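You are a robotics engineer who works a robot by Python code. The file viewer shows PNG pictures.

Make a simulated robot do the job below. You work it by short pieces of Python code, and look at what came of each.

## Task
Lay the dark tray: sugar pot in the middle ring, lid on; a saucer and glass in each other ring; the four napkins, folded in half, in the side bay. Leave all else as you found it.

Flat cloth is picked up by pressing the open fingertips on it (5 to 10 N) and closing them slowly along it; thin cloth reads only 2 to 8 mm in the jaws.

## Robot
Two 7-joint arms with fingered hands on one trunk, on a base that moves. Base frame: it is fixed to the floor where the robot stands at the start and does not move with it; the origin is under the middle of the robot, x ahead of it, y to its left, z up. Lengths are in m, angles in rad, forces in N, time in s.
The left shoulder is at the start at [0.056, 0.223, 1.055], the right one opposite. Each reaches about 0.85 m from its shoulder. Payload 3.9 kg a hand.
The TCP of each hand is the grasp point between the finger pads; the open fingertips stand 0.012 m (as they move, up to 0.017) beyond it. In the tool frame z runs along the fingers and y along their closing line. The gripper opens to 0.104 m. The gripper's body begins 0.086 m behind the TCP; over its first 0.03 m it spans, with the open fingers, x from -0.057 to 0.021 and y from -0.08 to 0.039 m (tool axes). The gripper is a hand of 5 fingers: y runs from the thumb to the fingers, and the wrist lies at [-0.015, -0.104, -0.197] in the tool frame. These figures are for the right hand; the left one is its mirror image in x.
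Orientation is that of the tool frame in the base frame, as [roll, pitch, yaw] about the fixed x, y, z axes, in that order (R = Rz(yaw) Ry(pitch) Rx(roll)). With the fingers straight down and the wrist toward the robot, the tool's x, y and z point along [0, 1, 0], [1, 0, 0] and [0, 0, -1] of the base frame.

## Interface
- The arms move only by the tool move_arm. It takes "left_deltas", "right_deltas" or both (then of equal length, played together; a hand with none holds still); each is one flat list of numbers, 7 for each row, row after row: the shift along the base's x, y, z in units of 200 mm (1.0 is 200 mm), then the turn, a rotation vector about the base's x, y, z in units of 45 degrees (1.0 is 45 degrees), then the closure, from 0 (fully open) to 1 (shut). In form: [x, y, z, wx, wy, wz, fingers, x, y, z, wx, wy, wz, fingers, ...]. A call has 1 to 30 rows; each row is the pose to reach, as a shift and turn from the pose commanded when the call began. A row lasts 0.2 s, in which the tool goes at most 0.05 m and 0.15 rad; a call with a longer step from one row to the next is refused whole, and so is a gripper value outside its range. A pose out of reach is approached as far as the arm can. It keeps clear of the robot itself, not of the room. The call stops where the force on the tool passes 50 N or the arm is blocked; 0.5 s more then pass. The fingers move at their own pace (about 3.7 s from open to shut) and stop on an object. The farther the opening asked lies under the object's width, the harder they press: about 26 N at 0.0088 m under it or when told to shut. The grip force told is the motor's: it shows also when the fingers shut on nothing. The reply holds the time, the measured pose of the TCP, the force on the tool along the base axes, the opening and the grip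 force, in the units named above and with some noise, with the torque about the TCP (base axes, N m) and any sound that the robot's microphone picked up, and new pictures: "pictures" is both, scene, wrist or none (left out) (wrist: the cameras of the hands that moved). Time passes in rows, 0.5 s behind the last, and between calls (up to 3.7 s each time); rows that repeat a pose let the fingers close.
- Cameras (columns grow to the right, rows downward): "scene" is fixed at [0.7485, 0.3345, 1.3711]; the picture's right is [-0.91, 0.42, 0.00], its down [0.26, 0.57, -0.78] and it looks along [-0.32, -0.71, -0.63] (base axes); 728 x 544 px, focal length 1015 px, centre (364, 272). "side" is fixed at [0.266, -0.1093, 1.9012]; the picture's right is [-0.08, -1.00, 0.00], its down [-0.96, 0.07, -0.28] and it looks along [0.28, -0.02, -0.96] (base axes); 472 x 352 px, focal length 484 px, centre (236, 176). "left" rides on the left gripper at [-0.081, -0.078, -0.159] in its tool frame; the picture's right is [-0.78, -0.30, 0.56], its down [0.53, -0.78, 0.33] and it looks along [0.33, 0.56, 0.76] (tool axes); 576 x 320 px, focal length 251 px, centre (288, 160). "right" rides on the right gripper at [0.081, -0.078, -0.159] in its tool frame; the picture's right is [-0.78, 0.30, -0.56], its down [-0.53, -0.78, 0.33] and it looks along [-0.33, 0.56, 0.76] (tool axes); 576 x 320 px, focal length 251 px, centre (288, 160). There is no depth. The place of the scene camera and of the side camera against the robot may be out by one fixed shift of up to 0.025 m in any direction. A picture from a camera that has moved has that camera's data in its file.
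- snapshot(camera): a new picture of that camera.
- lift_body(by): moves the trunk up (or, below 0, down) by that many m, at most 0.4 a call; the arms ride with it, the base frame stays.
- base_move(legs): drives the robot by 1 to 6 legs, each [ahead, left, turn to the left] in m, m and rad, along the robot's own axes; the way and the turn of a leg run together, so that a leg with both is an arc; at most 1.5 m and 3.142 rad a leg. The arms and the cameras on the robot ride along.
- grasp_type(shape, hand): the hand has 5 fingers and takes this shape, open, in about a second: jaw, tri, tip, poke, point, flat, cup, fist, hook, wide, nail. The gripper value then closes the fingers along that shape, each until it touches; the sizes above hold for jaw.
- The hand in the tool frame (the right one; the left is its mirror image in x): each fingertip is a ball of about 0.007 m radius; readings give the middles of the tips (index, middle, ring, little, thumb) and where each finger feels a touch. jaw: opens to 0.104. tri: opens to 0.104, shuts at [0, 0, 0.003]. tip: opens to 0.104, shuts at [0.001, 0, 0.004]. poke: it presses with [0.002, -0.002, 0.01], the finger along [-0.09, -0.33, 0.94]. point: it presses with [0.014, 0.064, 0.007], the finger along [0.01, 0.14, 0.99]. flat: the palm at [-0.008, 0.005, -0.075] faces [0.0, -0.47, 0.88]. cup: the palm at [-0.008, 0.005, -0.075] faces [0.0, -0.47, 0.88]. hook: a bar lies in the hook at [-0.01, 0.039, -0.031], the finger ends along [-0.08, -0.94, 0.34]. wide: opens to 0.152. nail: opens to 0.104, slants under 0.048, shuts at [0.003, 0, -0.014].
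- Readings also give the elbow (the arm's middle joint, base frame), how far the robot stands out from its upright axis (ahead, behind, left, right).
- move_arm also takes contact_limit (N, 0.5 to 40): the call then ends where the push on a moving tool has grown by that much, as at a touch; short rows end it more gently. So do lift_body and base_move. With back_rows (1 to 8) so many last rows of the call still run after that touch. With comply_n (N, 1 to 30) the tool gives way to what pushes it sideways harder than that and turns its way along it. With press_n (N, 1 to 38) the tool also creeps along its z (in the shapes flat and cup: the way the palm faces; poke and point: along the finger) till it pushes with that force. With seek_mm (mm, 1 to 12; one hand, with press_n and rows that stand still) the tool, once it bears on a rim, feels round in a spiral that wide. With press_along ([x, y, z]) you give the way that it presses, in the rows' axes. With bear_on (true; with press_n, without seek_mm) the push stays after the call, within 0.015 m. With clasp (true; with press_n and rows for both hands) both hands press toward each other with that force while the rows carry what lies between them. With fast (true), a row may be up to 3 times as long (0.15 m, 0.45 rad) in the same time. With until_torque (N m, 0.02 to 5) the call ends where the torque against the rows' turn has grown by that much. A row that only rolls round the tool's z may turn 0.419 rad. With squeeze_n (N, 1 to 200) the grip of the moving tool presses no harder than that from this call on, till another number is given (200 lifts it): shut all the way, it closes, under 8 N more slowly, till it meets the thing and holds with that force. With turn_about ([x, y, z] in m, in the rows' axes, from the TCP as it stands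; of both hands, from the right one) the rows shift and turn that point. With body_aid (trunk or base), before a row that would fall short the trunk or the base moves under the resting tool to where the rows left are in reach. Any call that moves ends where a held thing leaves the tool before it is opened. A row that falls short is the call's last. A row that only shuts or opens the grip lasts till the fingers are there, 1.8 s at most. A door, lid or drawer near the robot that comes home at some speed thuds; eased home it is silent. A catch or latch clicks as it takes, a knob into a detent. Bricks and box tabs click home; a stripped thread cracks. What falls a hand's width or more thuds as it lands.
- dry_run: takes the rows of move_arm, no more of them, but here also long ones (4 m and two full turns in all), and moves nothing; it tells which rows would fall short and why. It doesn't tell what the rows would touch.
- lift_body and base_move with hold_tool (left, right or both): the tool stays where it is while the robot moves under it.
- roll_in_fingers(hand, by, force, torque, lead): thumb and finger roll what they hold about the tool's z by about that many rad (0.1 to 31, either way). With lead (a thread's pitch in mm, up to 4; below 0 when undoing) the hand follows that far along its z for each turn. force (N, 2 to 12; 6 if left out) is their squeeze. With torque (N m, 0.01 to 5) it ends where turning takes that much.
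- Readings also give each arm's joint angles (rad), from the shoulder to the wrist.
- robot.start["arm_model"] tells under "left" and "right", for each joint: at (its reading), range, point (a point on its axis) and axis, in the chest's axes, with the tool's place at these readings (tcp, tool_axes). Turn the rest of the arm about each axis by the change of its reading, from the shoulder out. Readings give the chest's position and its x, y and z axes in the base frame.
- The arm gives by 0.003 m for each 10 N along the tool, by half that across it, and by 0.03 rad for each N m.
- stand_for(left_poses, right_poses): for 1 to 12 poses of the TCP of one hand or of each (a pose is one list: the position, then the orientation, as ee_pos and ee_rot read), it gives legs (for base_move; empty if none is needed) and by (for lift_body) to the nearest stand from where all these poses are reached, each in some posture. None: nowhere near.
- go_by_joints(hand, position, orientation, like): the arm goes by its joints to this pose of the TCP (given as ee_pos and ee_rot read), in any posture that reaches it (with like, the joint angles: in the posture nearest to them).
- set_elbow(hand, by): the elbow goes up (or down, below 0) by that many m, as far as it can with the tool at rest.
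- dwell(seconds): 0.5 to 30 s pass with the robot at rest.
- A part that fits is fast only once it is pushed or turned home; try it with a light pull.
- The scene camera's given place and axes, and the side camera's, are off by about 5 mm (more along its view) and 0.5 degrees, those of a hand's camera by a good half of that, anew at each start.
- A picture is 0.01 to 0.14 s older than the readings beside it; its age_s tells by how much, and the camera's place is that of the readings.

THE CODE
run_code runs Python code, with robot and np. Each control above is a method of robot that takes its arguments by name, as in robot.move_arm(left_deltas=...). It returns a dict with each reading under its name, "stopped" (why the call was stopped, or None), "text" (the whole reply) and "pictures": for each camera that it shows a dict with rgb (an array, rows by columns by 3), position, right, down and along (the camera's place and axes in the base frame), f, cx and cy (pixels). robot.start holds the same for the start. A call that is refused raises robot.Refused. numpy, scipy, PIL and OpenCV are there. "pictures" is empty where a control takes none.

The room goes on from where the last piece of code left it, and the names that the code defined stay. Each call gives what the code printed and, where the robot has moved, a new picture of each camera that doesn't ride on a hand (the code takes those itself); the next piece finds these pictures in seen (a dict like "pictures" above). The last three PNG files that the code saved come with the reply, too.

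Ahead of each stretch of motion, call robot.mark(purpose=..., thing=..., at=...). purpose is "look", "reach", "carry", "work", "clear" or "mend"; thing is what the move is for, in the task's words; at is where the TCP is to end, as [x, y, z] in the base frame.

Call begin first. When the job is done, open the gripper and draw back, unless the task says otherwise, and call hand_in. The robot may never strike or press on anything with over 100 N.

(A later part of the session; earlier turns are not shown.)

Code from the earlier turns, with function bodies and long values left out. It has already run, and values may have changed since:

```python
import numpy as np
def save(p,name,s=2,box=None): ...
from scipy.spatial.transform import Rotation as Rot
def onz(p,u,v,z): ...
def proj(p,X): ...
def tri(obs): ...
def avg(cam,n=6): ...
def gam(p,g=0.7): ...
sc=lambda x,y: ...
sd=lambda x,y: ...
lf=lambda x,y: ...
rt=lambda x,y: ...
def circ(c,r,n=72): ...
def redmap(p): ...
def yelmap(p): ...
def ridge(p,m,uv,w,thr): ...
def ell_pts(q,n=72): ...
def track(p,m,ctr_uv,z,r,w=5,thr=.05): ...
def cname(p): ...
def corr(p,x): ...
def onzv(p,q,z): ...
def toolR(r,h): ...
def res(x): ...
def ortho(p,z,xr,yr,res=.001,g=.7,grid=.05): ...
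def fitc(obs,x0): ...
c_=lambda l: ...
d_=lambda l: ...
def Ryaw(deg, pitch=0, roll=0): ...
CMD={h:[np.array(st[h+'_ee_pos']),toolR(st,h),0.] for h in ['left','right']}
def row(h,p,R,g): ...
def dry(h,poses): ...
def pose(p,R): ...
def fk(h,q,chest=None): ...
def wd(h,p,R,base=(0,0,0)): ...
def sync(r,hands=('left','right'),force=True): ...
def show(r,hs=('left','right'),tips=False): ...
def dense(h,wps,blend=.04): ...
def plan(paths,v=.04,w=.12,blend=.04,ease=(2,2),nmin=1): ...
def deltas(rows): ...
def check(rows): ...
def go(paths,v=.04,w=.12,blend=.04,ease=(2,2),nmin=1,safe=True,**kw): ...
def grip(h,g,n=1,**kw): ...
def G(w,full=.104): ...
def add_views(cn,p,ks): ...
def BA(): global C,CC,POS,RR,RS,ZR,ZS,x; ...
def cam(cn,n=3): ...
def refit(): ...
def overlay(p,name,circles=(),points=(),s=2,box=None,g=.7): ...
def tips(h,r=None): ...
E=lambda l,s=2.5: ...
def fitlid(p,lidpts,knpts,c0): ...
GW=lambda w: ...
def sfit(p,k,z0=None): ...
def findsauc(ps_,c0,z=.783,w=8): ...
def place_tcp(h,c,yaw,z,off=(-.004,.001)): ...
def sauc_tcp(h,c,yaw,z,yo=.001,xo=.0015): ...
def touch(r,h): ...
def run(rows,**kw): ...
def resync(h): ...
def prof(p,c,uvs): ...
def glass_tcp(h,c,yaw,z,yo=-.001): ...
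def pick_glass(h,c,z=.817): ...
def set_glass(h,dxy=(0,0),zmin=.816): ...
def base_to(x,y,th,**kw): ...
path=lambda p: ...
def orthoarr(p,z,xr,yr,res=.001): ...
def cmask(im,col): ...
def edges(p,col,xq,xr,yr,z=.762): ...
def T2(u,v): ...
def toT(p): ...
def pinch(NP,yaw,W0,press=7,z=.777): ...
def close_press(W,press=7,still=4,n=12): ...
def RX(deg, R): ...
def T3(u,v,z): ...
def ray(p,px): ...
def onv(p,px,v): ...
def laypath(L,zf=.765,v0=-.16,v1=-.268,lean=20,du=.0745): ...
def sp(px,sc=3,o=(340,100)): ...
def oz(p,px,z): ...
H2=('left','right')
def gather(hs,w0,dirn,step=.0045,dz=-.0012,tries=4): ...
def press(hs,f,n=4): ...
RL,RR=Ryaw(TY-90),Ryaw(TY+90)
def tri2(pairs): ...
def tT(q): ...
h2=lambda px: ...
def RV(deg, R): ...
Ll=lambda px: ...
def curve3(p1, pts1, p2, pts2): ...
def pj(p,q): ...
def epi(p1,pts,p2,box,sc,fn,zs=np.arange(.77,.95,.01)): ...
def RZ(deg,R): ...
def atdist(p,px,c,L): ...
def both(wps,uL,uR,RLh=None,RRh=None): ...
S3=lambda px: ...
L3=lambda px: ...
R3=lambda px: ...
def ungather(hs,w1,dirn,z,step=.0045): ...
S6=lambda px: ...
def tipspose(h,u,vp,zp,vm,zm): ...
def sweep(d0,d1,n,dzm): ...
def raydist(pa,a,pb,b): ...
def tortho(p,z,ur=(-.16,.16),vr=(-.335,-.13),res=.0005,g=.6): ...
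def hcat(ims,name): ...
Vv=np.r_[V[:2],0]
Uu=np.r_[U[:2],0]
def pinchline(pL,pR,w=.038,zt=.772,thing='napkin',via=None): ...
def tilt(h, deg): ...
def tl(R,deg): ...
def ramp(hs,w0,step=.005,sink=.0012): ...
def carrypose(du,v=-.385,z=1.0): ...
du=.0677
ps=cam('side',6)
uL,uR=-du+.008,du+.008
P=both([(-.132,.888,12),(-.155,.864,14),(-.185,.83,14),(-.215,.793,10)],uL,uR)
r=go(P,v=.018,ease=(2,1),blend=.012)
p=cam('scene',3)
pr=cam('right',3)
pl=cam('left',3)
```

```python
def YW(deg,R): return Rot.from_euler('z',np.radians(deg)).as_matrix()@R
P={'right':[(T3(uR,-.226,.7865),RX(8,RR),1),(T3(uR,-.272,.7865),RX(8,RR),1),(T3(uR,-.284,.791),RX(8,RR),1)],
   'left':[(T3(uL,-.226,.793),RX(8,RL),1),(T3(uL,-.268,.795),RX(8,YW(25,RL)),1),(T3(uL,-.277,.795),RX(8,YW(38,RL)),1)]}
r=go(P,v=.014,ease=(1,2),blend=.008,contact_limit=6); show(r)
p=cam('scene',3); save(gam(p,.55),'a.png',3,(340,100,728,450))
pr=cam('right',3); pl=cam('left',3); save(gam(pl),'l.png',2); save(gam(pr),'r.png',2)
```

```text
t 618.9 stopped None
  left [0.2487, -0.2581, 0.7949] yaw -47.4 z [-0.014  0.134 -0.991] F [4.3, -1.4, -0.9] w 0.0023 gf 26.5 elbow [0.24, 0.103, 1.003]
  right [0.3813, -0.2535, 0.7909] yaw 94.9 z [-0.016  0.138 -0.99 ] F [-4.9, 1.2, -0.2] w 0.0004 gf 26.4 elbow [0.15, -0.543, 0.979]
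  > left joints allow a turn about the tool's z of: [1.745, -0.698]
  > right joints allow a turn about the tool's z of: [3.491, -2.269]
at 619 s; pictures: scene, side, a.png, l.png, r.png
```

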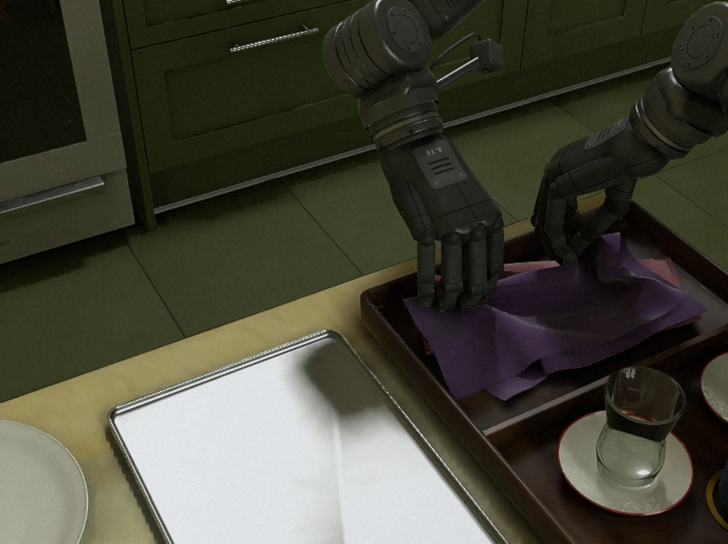

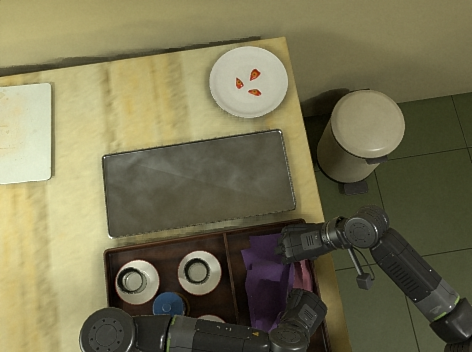

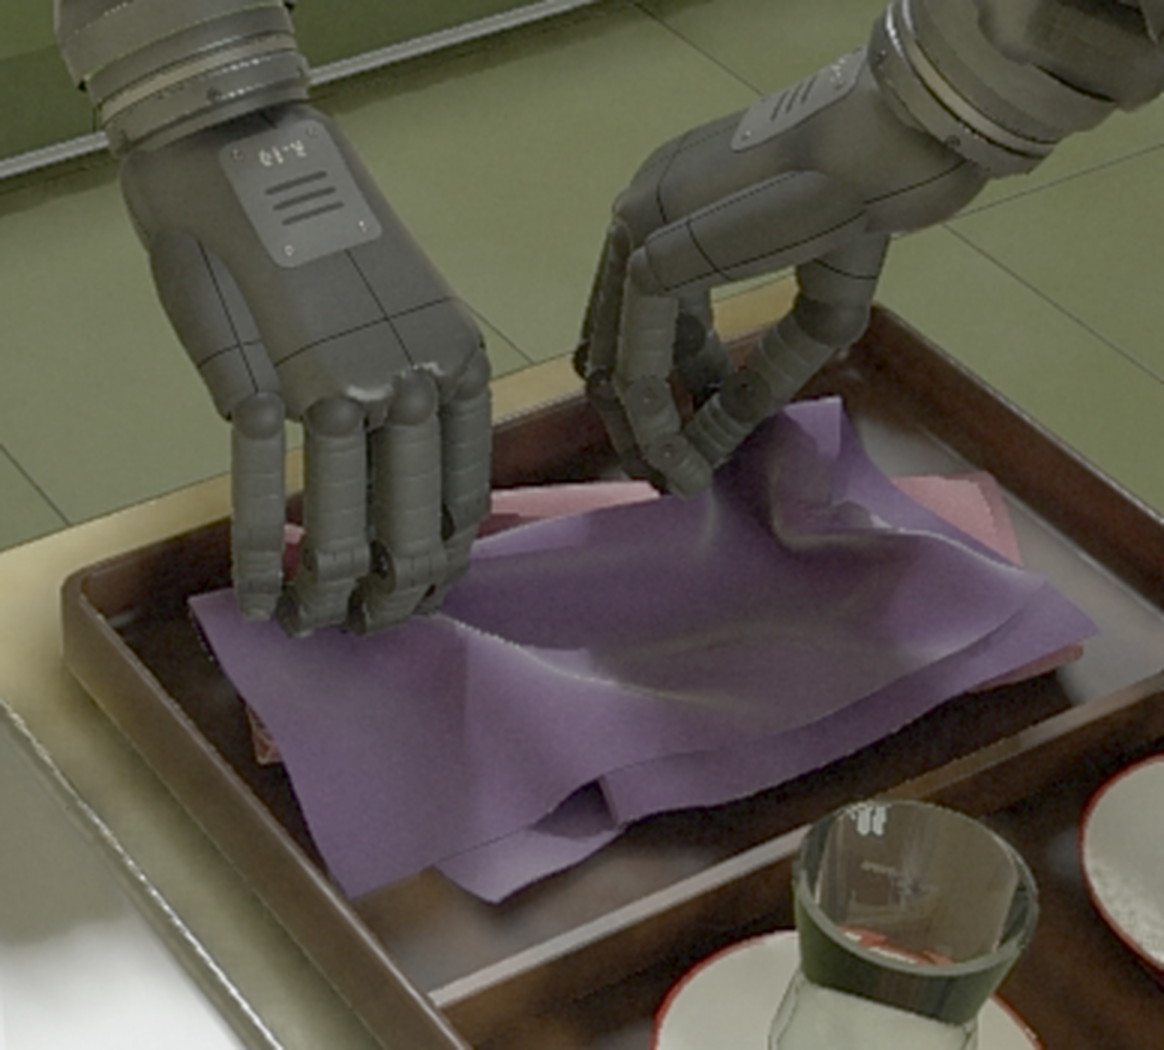

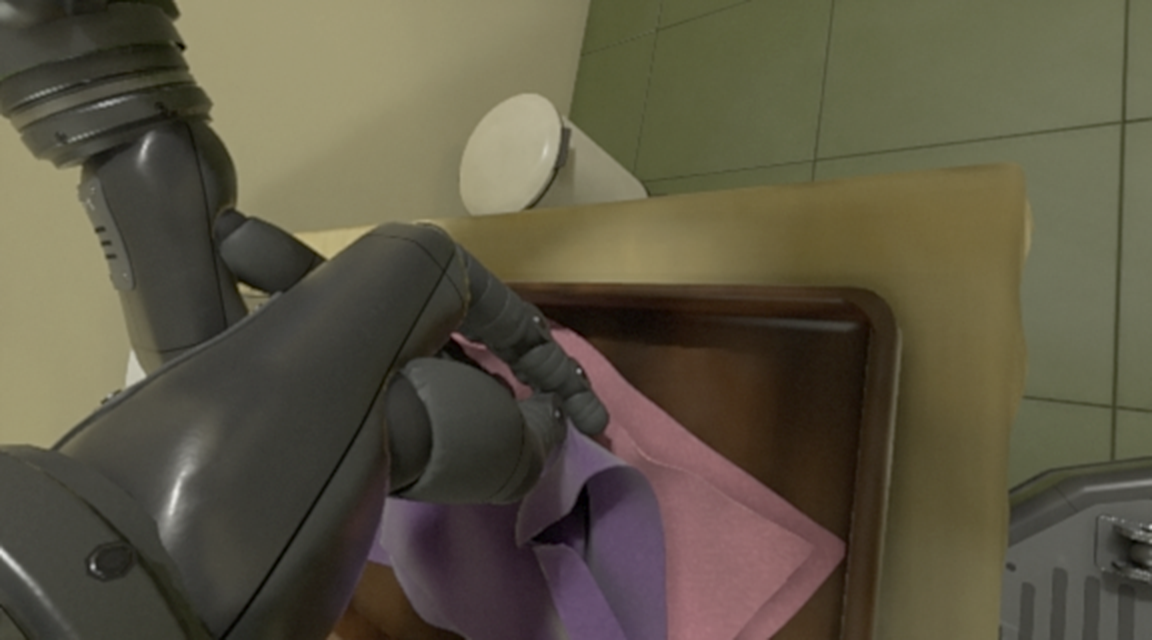

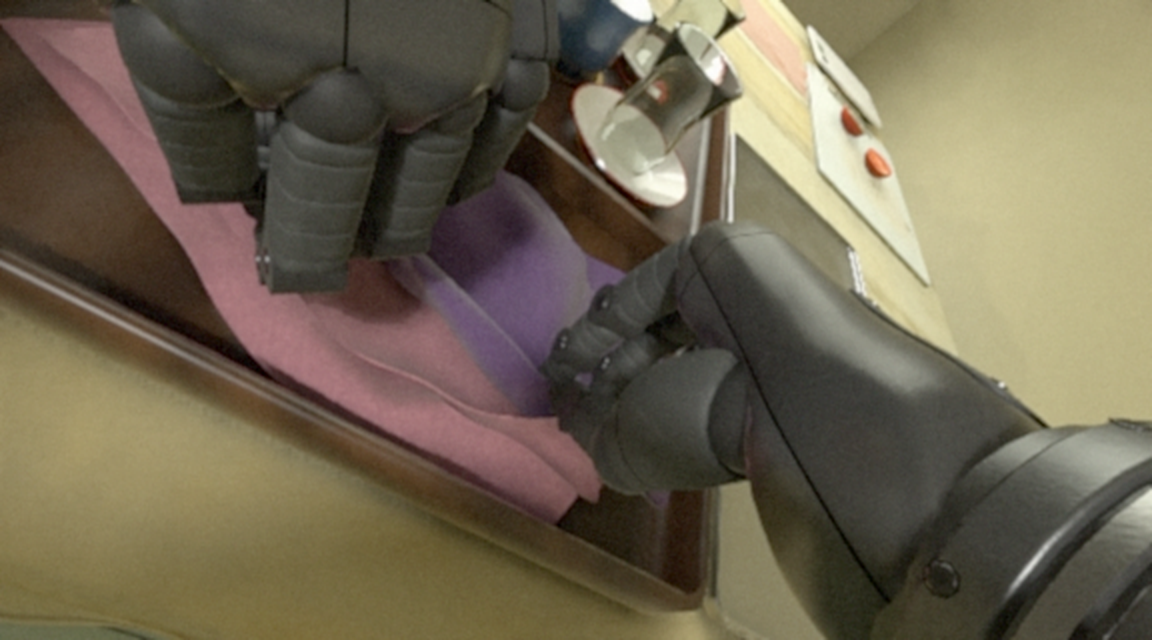

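```python
robot.mark(purpose='mend',thing='purple napkin',at=[float(x) for x in T3(.0,.06,.995)])
RLy=YW(45,RL)
P={'left':[(T3(uL+.002,-.255,.82),RX(8,YW(38,RL)),1),(T3(uL+.002,-.195,.895),RX(6,RLy),1),(T3(uL-.01,-.17,.99),RLy,1),(T3(-.115,.06,1.0),RLy,1)],
   'right':[(T3(uR,-.258,.82),RX(8,RR),1),(T3(uR,-.195,.895),RX(6,RR),1),(T3(uR-.013,-.17,.99),RR,1),(T3(-.115+2*du-.003,.06,1.0),RR,1)]}
r=go(P,v=.028,ease=(4,3),blend=.03); show(r)
p=cam('scene',4); save(gam(p,.55),'a.png',3,(340,100,728,450))
pr=cam('right',3); pl=cam('left',3); save(gam(pl),'l.png',2); save(gam(pr),'r.png',2)
```

```text
Traceback (most recent call last):
  File "code195", line 5, in <module>
    r=go(P,v=.028,ease=(4,3),blend=.03); show(r)
  File "code10", line 69, in go
    if any('short' in l for l in t): raise RuntimeError(str(t))
                                     ^^^^^^^^^^^^^^^^^^^^^^^^^^
RuntimeError: ['left hand would fall short: row 19, 20, 21 (row 19: joint 4 at its end (1 is at the shoulder); short by 0.01 m and 0.0 rad; the last pose is in reach with the trunk moved by -0.05 m; with body_aid the robot looks for a place from which the rows are in reach)']
at 619 s; pictures: scene, side
```

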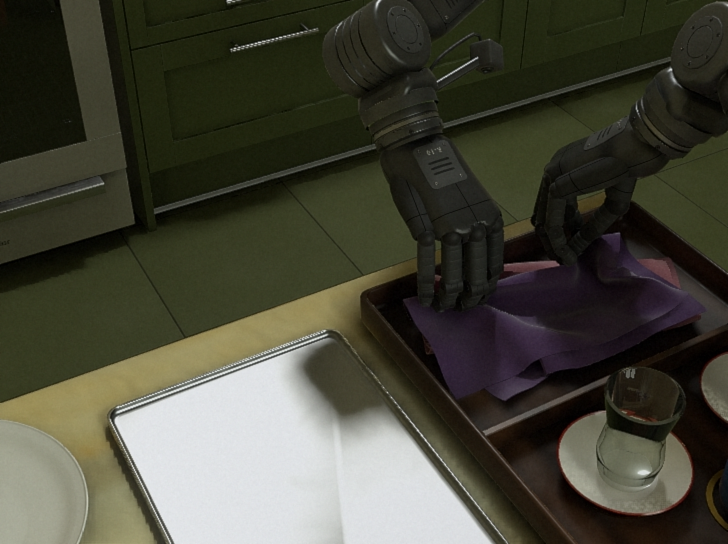

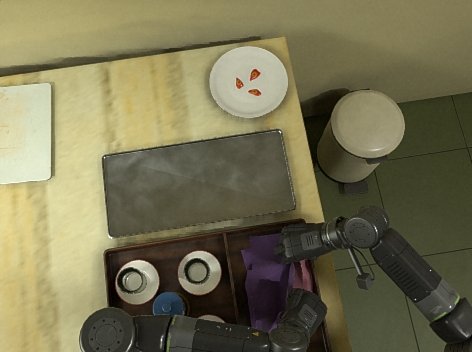

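```python
P={'left':[(T3(uL+.002,-.255,.82),RX(8,YW(38,RL)),1),(T3(uL+.002,-.195,.895),RX(6,RLy),1),(T3(uL+.002,-.17,.99),RLy,1),(T3(uL+.002,.0,1.0),RLy,1)],
   'right':[(T3(uR,-.258,.82),RX(8,RR),1),(T3(uR,-.195,.895),RX(6,RR),1),(T3(uR,-.17,.99),RR,1),(T3(uR,.0,1.0),RR,1)]}
r=go(P,v=.028,ease=(4,3),blend=.03); show(r)
p=cam('scene',4); save(gam(p,.55),'a.png',3,(340,100,728,450))
pr=cam('right',3); pl=cam('left',3); save(gam(pl),'l.png',2); save(gam(pr),'r.png',2)
```

```text
t 623.2 stopped None
  left [0.2284, 0.0203, 1.0] yaw -40.8 z [ 0.004 -0.001 -1.   ] F [3.5, -1.3, -0.7] w 0.0023 gf 25.6 elbow [0.165, 0.371, 1.065]
  right [0.3595, 0.0318, 1.0007] yaw 94.8 z [-0.007 -0.001 -1.   ] F [-3.8, 0.4, -0.6] w 0.0004 gf 26.4 elbow [0.276, -0.336, 1.095]
  > left joints allow a turn about the tool's z of: [2.443, -2.967]
  > right joints allow a turn about the tool's z of: [2.793, -1.222]
at 630 s; pictures: scene, side, a.png, l.png, r.png
```

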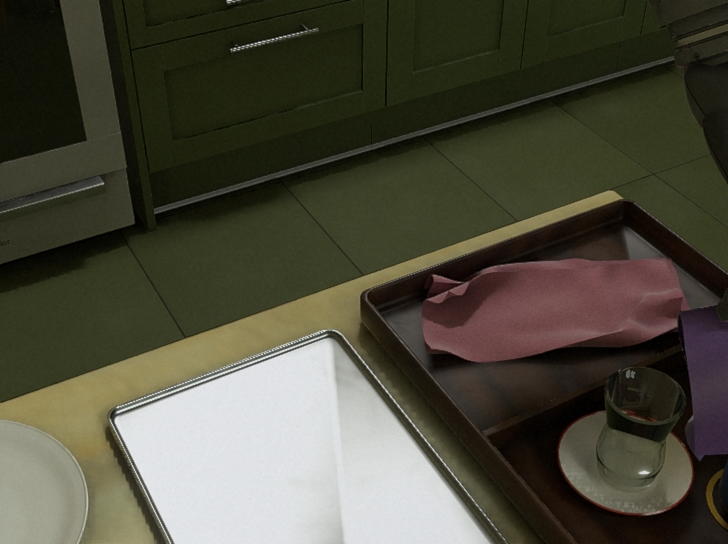

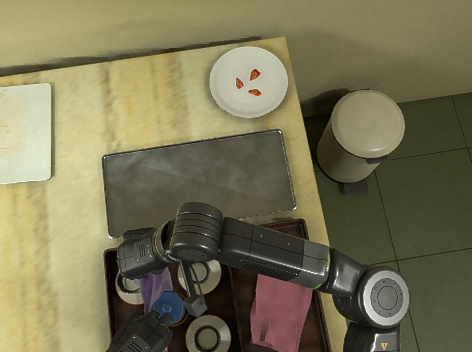

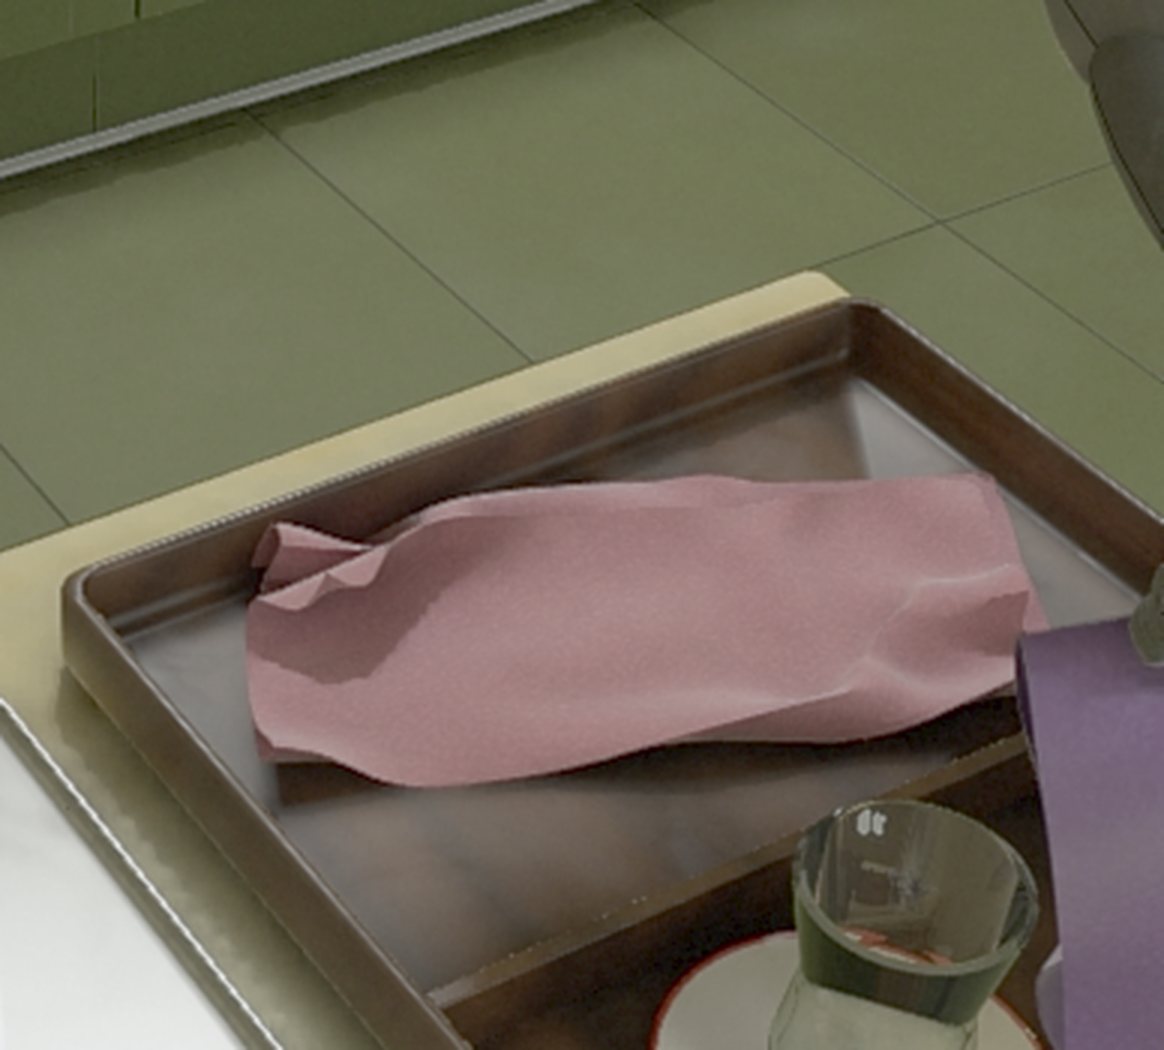

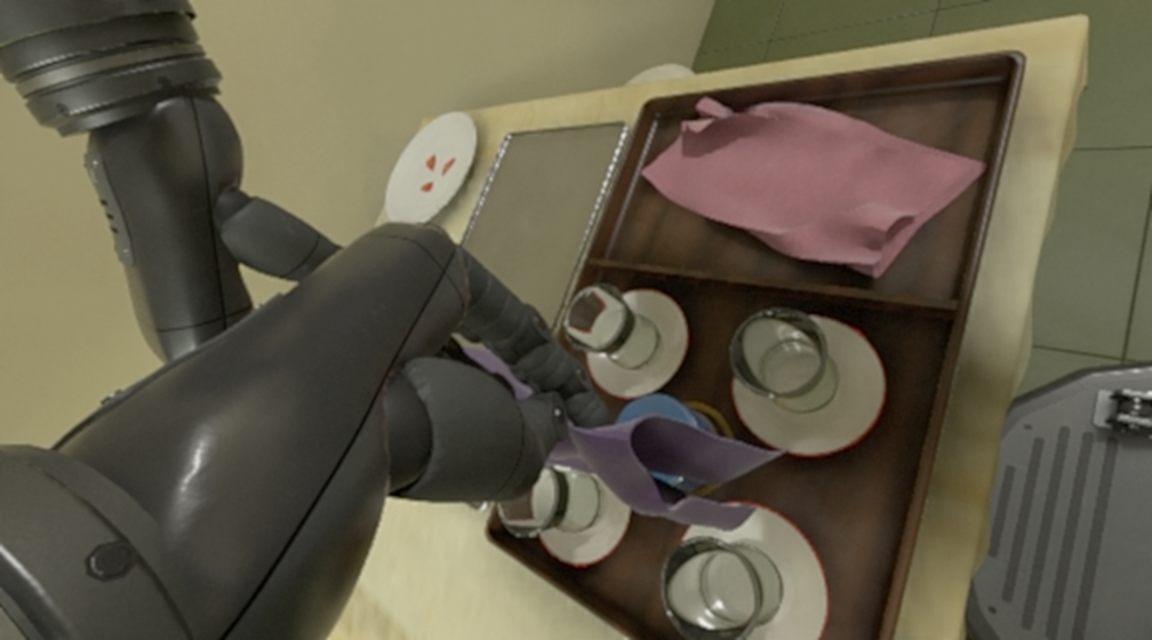

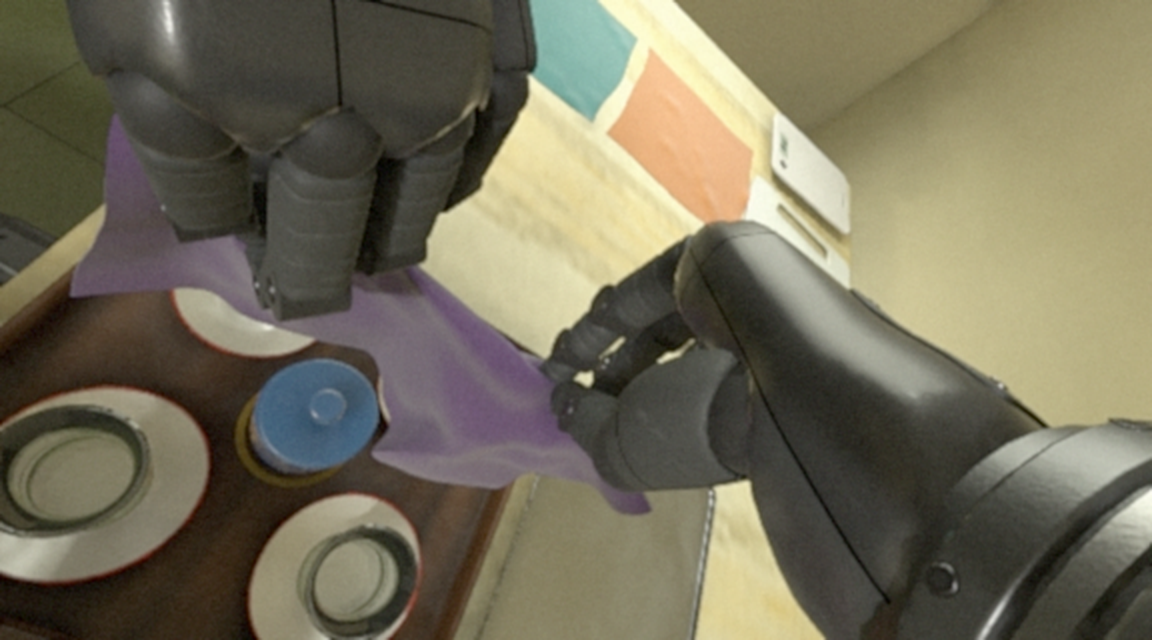

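```python
robot.mark(purpose='mend',thing='purple napkin',at=[.335,.33,.783])
r=base_to(-.117,.055,.076)
print([tT(CMD[h][0]) for h in H2])
uL2=-.066; uR2=uL2+2*du-.003
RLy=YW(40,RL)
W=[(.19,.96,0),(.195,.872,0),(.235,.86,-4),(.315,.783,-4)]
P={'left':[(T3(uL2,v,z),RX(l,RLy),1) for v,z,l in W],'right':[(T3(uR2,v,z),RX(l,RR),1) for v,z,l in W]}
print(P['right'][-1][0],P['left'][-1][0])
r=go(P,v=.022,ease=(2,2),blend=.02); show(r)
pr=cam('right',3); pl=cam('left',3); save(gam(pl),'l.png',2); save(gam(pr),'r.png',2)
```

```text
base [-0.1185, 0.056, 0.073] None
[array([-0.0465,  0.132 ,  1.    ]), array([0.0852, 0.1331, 1.0006])]
[0.32638588 0.34205563 0.783     ] [0.19440314 0.33155247 0.783     ]
Traceback (most recent call last):
  File "code197", line 9, in <module>
    r=go(P,v=.022,ease=(2,2),blend=.02); show(r)
  File "code10", line 69, in go
    if any('short' in l for l in t): raise RuntimeError(str(t))
                                     ^^^^^^^^^^^^^^^^^^^^^^^^^^
RuntimeError: ['left hand would fall short: row 6, 7, 8, 9, 10, 11, 12 (row 6: joint 4 at its end (1 is at the shoulder); short by 0.011 m and 0.0 rad; another posture of the arm reaches the last pose; with body_aid the robot looks for a place from which the rows are in reach)']
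at 633 s; pictures: scene, side
```

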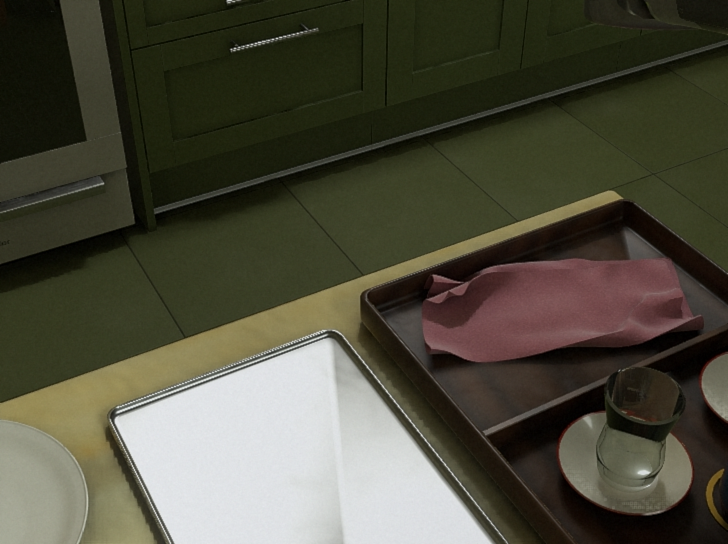

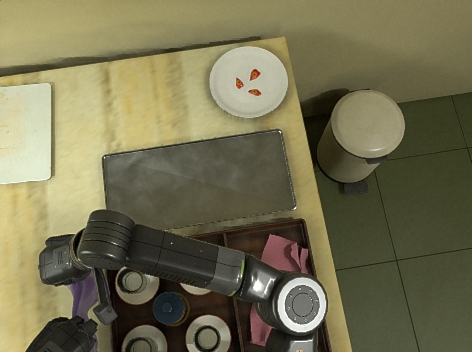

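```python
uL2=-.042; uR2=uL2+2*du-.003
RLy=YW(35,RL)
W=[(.185,.96,0),(.19,.872,0),(.225,.86,-2),(.30,.783,-2)]
P={'left':[(T3(uL2,v,z),RX(l,RLy),1) for v,z,l in W],'right':[(T3(uR2,v,z),RX(l,RR),1) for v,z,l in W]}
r=go(P,v=.022,ease=(2,2),blend=.02); show(r)
pr=cam('right',3); pl=cam('left',3); save(gam(pl),'l.png',2); save(gam(pr),'r.png',2)
```

```text
t 641.9 stopped None
  left [0.2199, 0.3183, 0.783] yaw -50.6 z [ 0.005 -0.036 -0.999] F [1.6, -0.8, -0.9] w 0.0023 gf 25.7 elbow [-0.063, 0.609, 1.027]
  right [0.3508, 0.3286, 0.7831] yaw 94.7 z [ 0.002 -0.027 -1.   ] F [-1.9, 0.4, 0.2] w 0.0004 gf 26.1 elbow [0.258, -0.051, 1.001]
  > left joints allow a turn about the tool's z of: [2.269, -0.524]
  > right joints allow a turn about the tool's z of: [1.396, -0.349]
at 642 s; pictures: scene, side, l.png, r.png
```

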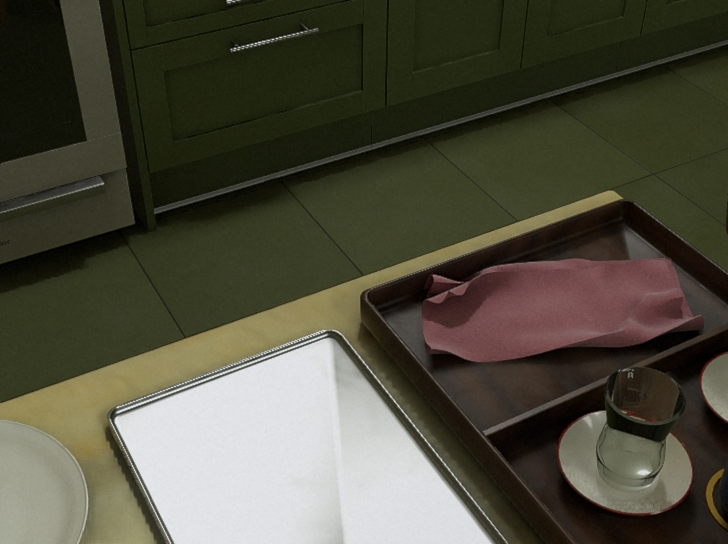

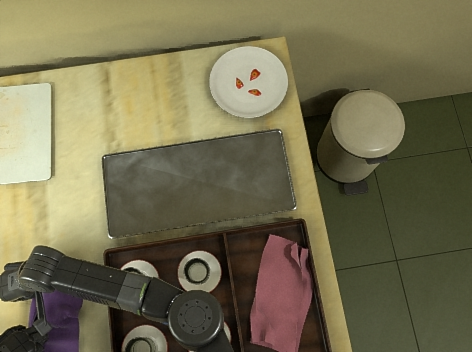

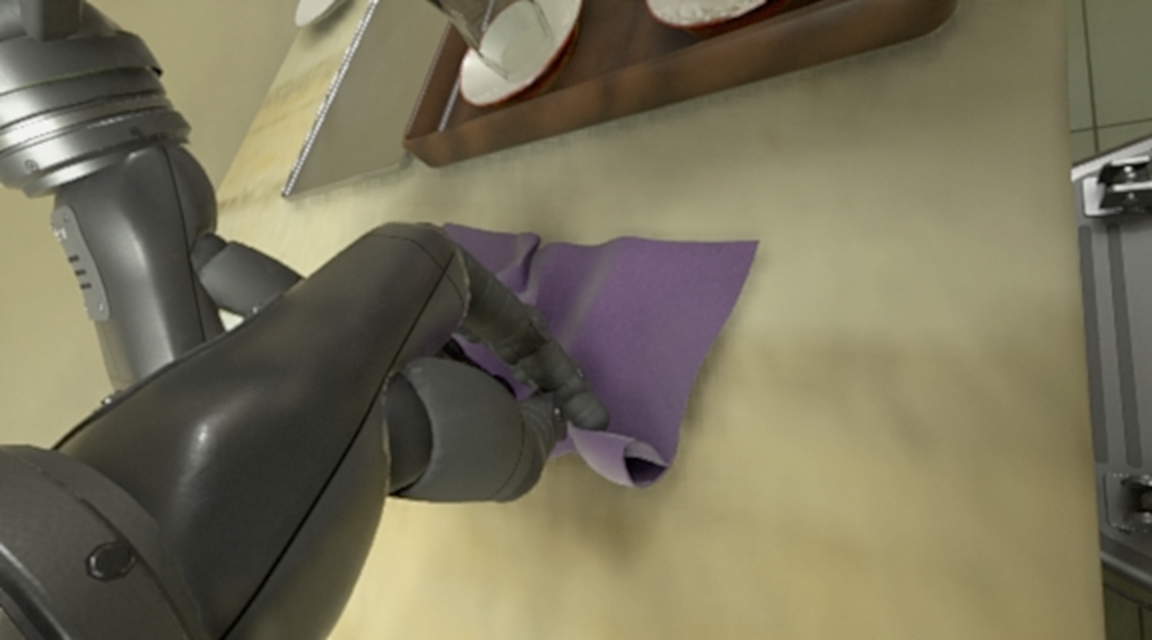

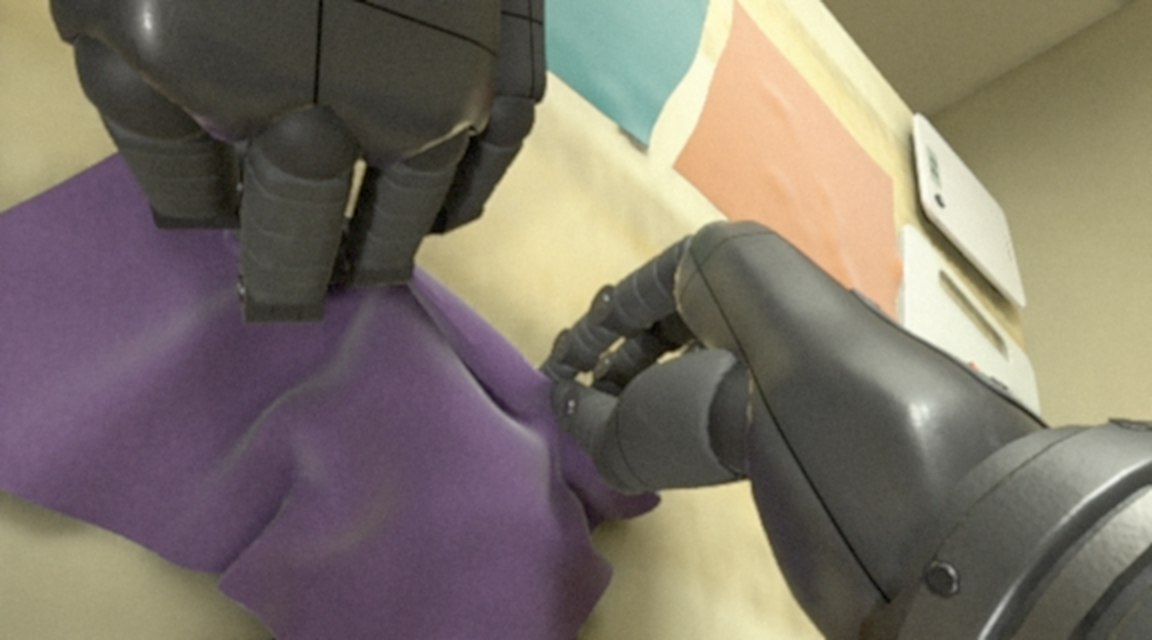

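```python
robot.mark(purpose='clear',thing='purple napkin',at=[float(x) for x in T3(.09,.24,.93)])
rows={h:[(CMD[h][0]+[0,0,.0005*i],CMD[h][1],G(w)) for i,w in enumerate([.004,.010,.016,.022,.026])] for h in H2}
r=run(rows)
P={'left':[(T3(uL2,.31,.805),RLy,G(.026)),(T3(uL2,.30,.86),YW(20,RL),G(.03)),(T3(-.05,.23,.93),RL,G(.03))],
   'right':[(T3(uR2,.31,.805),RR,G(.026)),(T3(uR2,.30,.86),RR,G(.03)),(T3(.09,.20,.93),RR,G(.03))]}
r=go(P,v=.028,ease=(2,2),blend=.02); show(r)
pr=cam('right',3); pl=cam('left',3); ps=cam('side',3); save(gam(pl),'l.png',2); save(gam(pr),'r.png',2)
hcat([ortho(q,.765,(.10,.46),(.17,.40),.0006) for q in (pl,pr,ps)],'o.png')
```

```text
t 647.4 stopped None
  left [0.217, 0.246, 0.9302] yaw -85.3 z [ 0.    -0.002 -1.   ] F [-0.3, -0.9, -1.1] w 0.0277 gf 0.1 elbow [0.06, 0.576, 1.008]
  right [0.3591, 0.2261, 0.9302] yaw 94.7 z [ 0.    -0.004 -1.   ] F [-0.2, 0.4, -0.7] w 0.0308 gf 0.0 elbow [0.281, -0.16, 1.079]
  > left joints allow a turn about the tool's z of: [2.967, -0.873]
  > right joints allow a turn about the tool's z of: [2.094, -1.047]
at 647 s; pictures: scene, side, l.png, r.png, o.png
```

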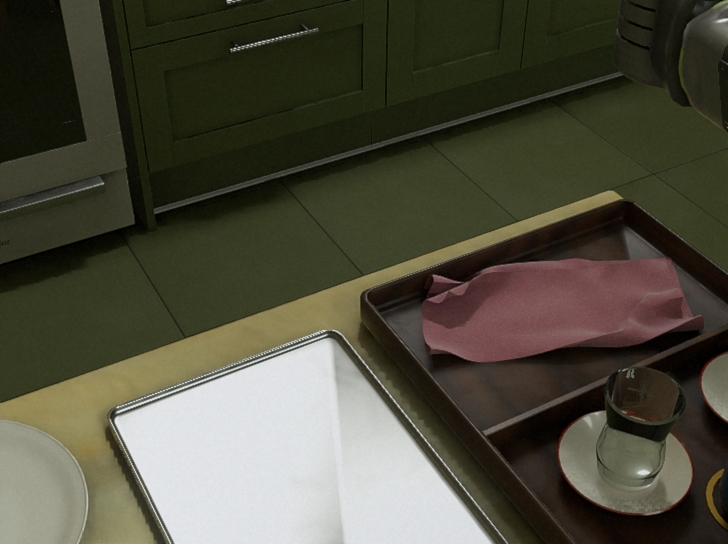

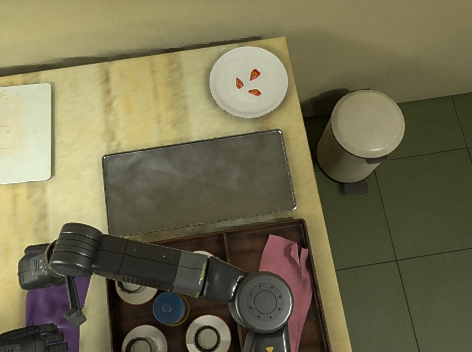

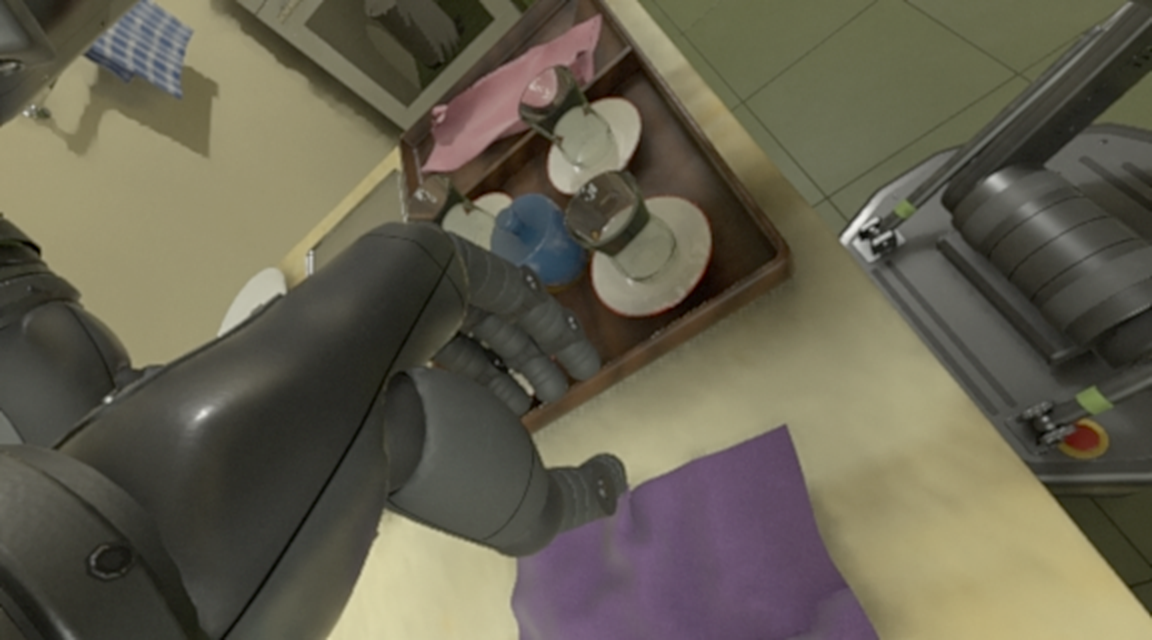

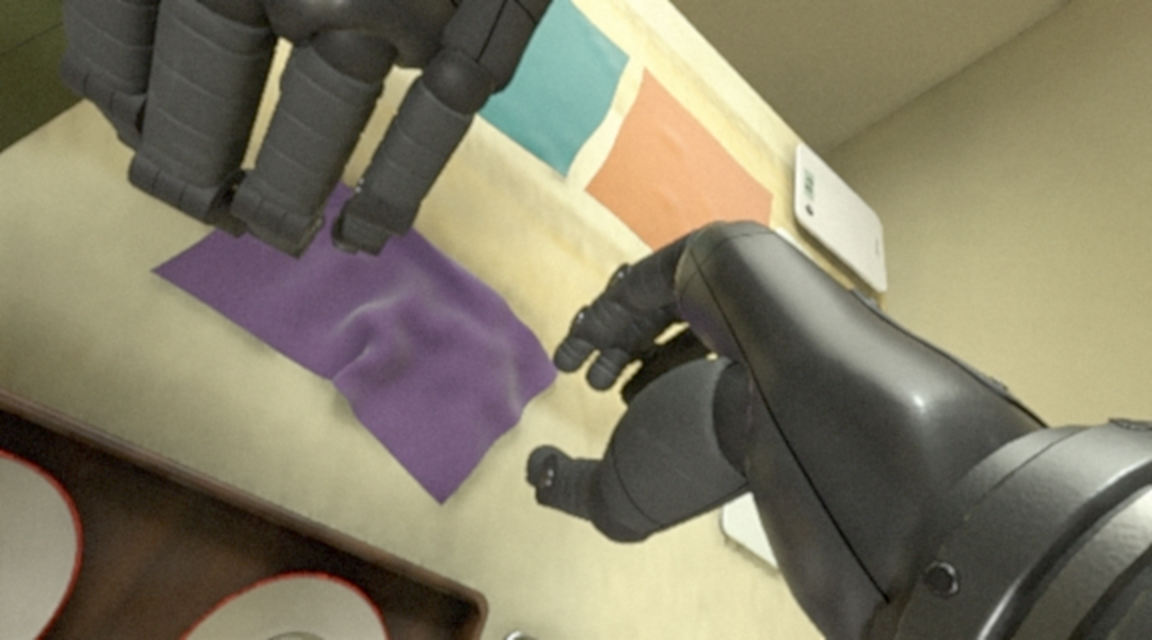

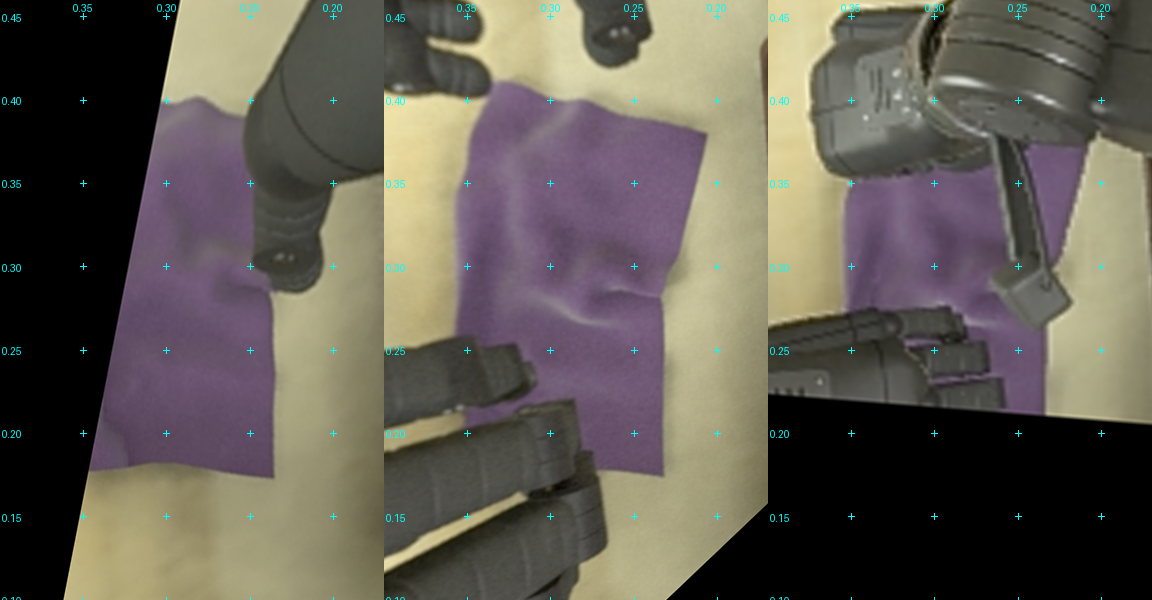

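```python
p=cam('scene',6); ps=cam('side',6)
hcat([tortho(q,.770,vr=(-.345,-.13)) for q in (p,ps)],'o.png')
save(gam(p,.55),'a.png',10,(410,260,510,370))
```

```text
at 647 s; pictures: o.png, a.png
```

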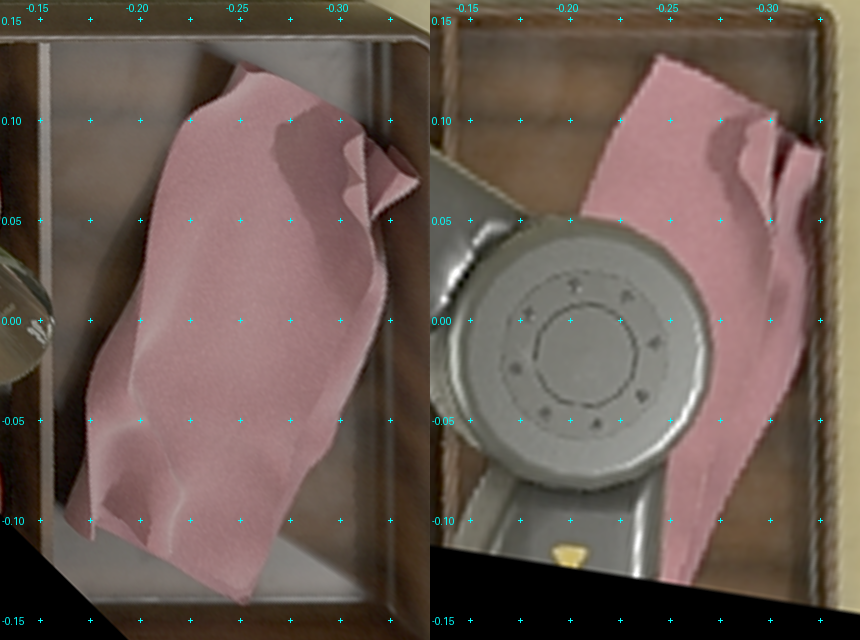

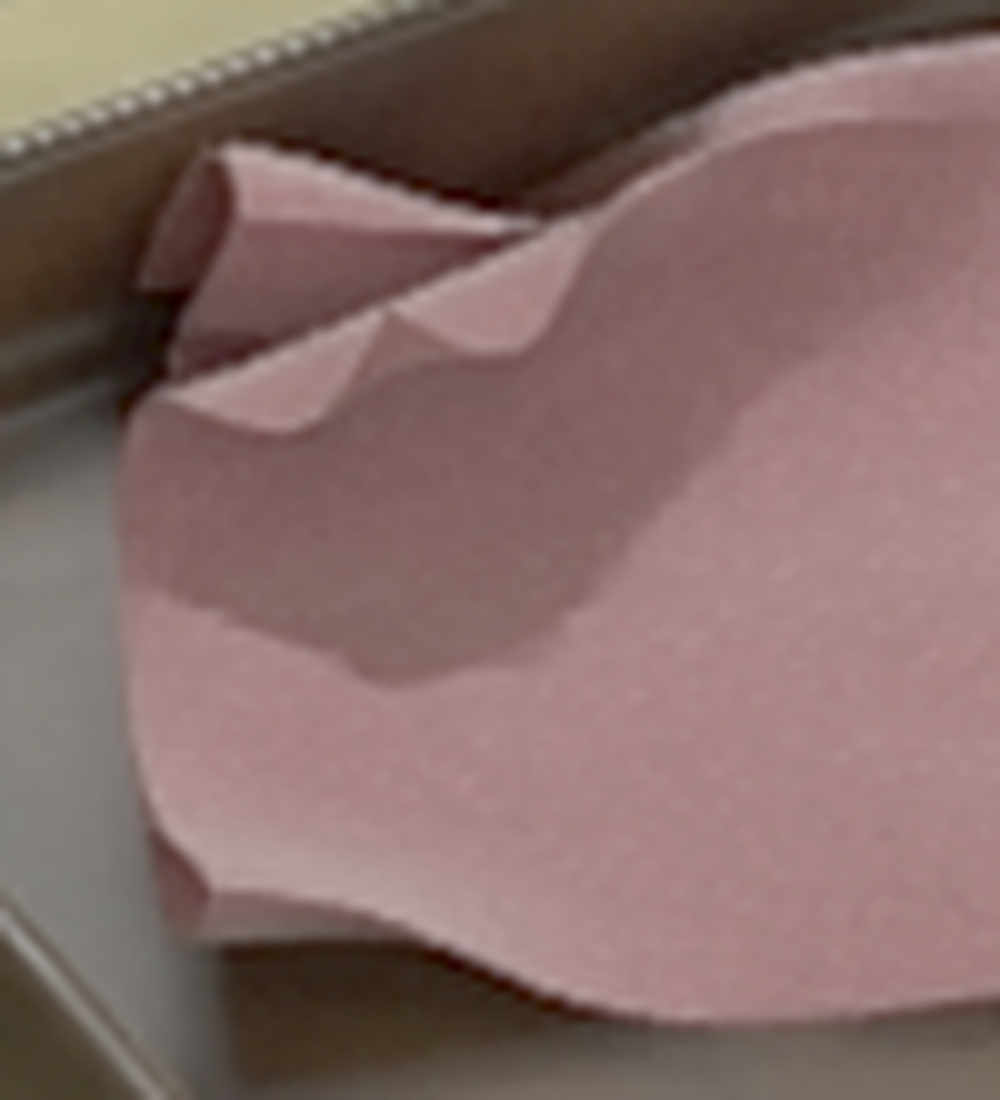

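```python
resync('left'); resync('right')
robot.mark(purpose='mend',thing='pink napkin',at=[float(x) for x in T3(.058,-.195,.779)])
P={'right':[(T3(.075,.05,.95),RR,G(.02)),(T3(.06,-.20,.93),RR,G(.014)),(T3(.055,-.244,.83),RR,G(.014)),(T3(.055,-.244,.781),RR,G(.014))],
   'left':[(T3(-.075,.08,.95),RL,G(.03)),(T3(-.08,-.17,.94),RL,G(.03)),(T3(-.08,-.21,.87),RL,G(.03))]}
r=go(P,v=.04,ease=(2,4),blend=.04)
r=press(['right'],3); q=CMD['right'][0].copy()
r=go({'right':[(q+Vv*.05+Uu*.003,RR,G(.014)),(q+Vv*.05+Uu*.003+[0,0,.05],RR,G(.014))]},v=.014,ease=(1,1),blend=.002); show(r)
p=cam('scene',4); save(gam(p,.55),'a.png',3,(340,100,728,450))
pr=cam('right',3); pl=cam('left',3); hcat([tortho(q,.770,vr=(-.345,-.13)) for q in (p,pl,pr)],'o.png')
```

```text
press None [([0.3599, -0.2155, 0.7787], [-0.9, -0.6, 5.0])]
t 655.2 stopped None
  left [0.2224, -0.1932, 0.8698] yaw -85.8 z [-0.002  0.001 -1.   ] F [-0.3, -0.7, -0.6] w 0.0277 gf 0.1 elbow [0.241, 0.217, 1.07]
  right [0.3581, -0.1657, 0.8266] yaw 94.3 z [ 0.002  0.007 -1.   ] F [-0.2, 0.6, -0.6] w 0.0129 gf 0.0 elbow [0.128, -0.438, 1.022]
  > right joints allow a turn about the tool's z of: [1.047, -2.269]
at 655 s; pictures: scene, side, a.png, o.png
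```

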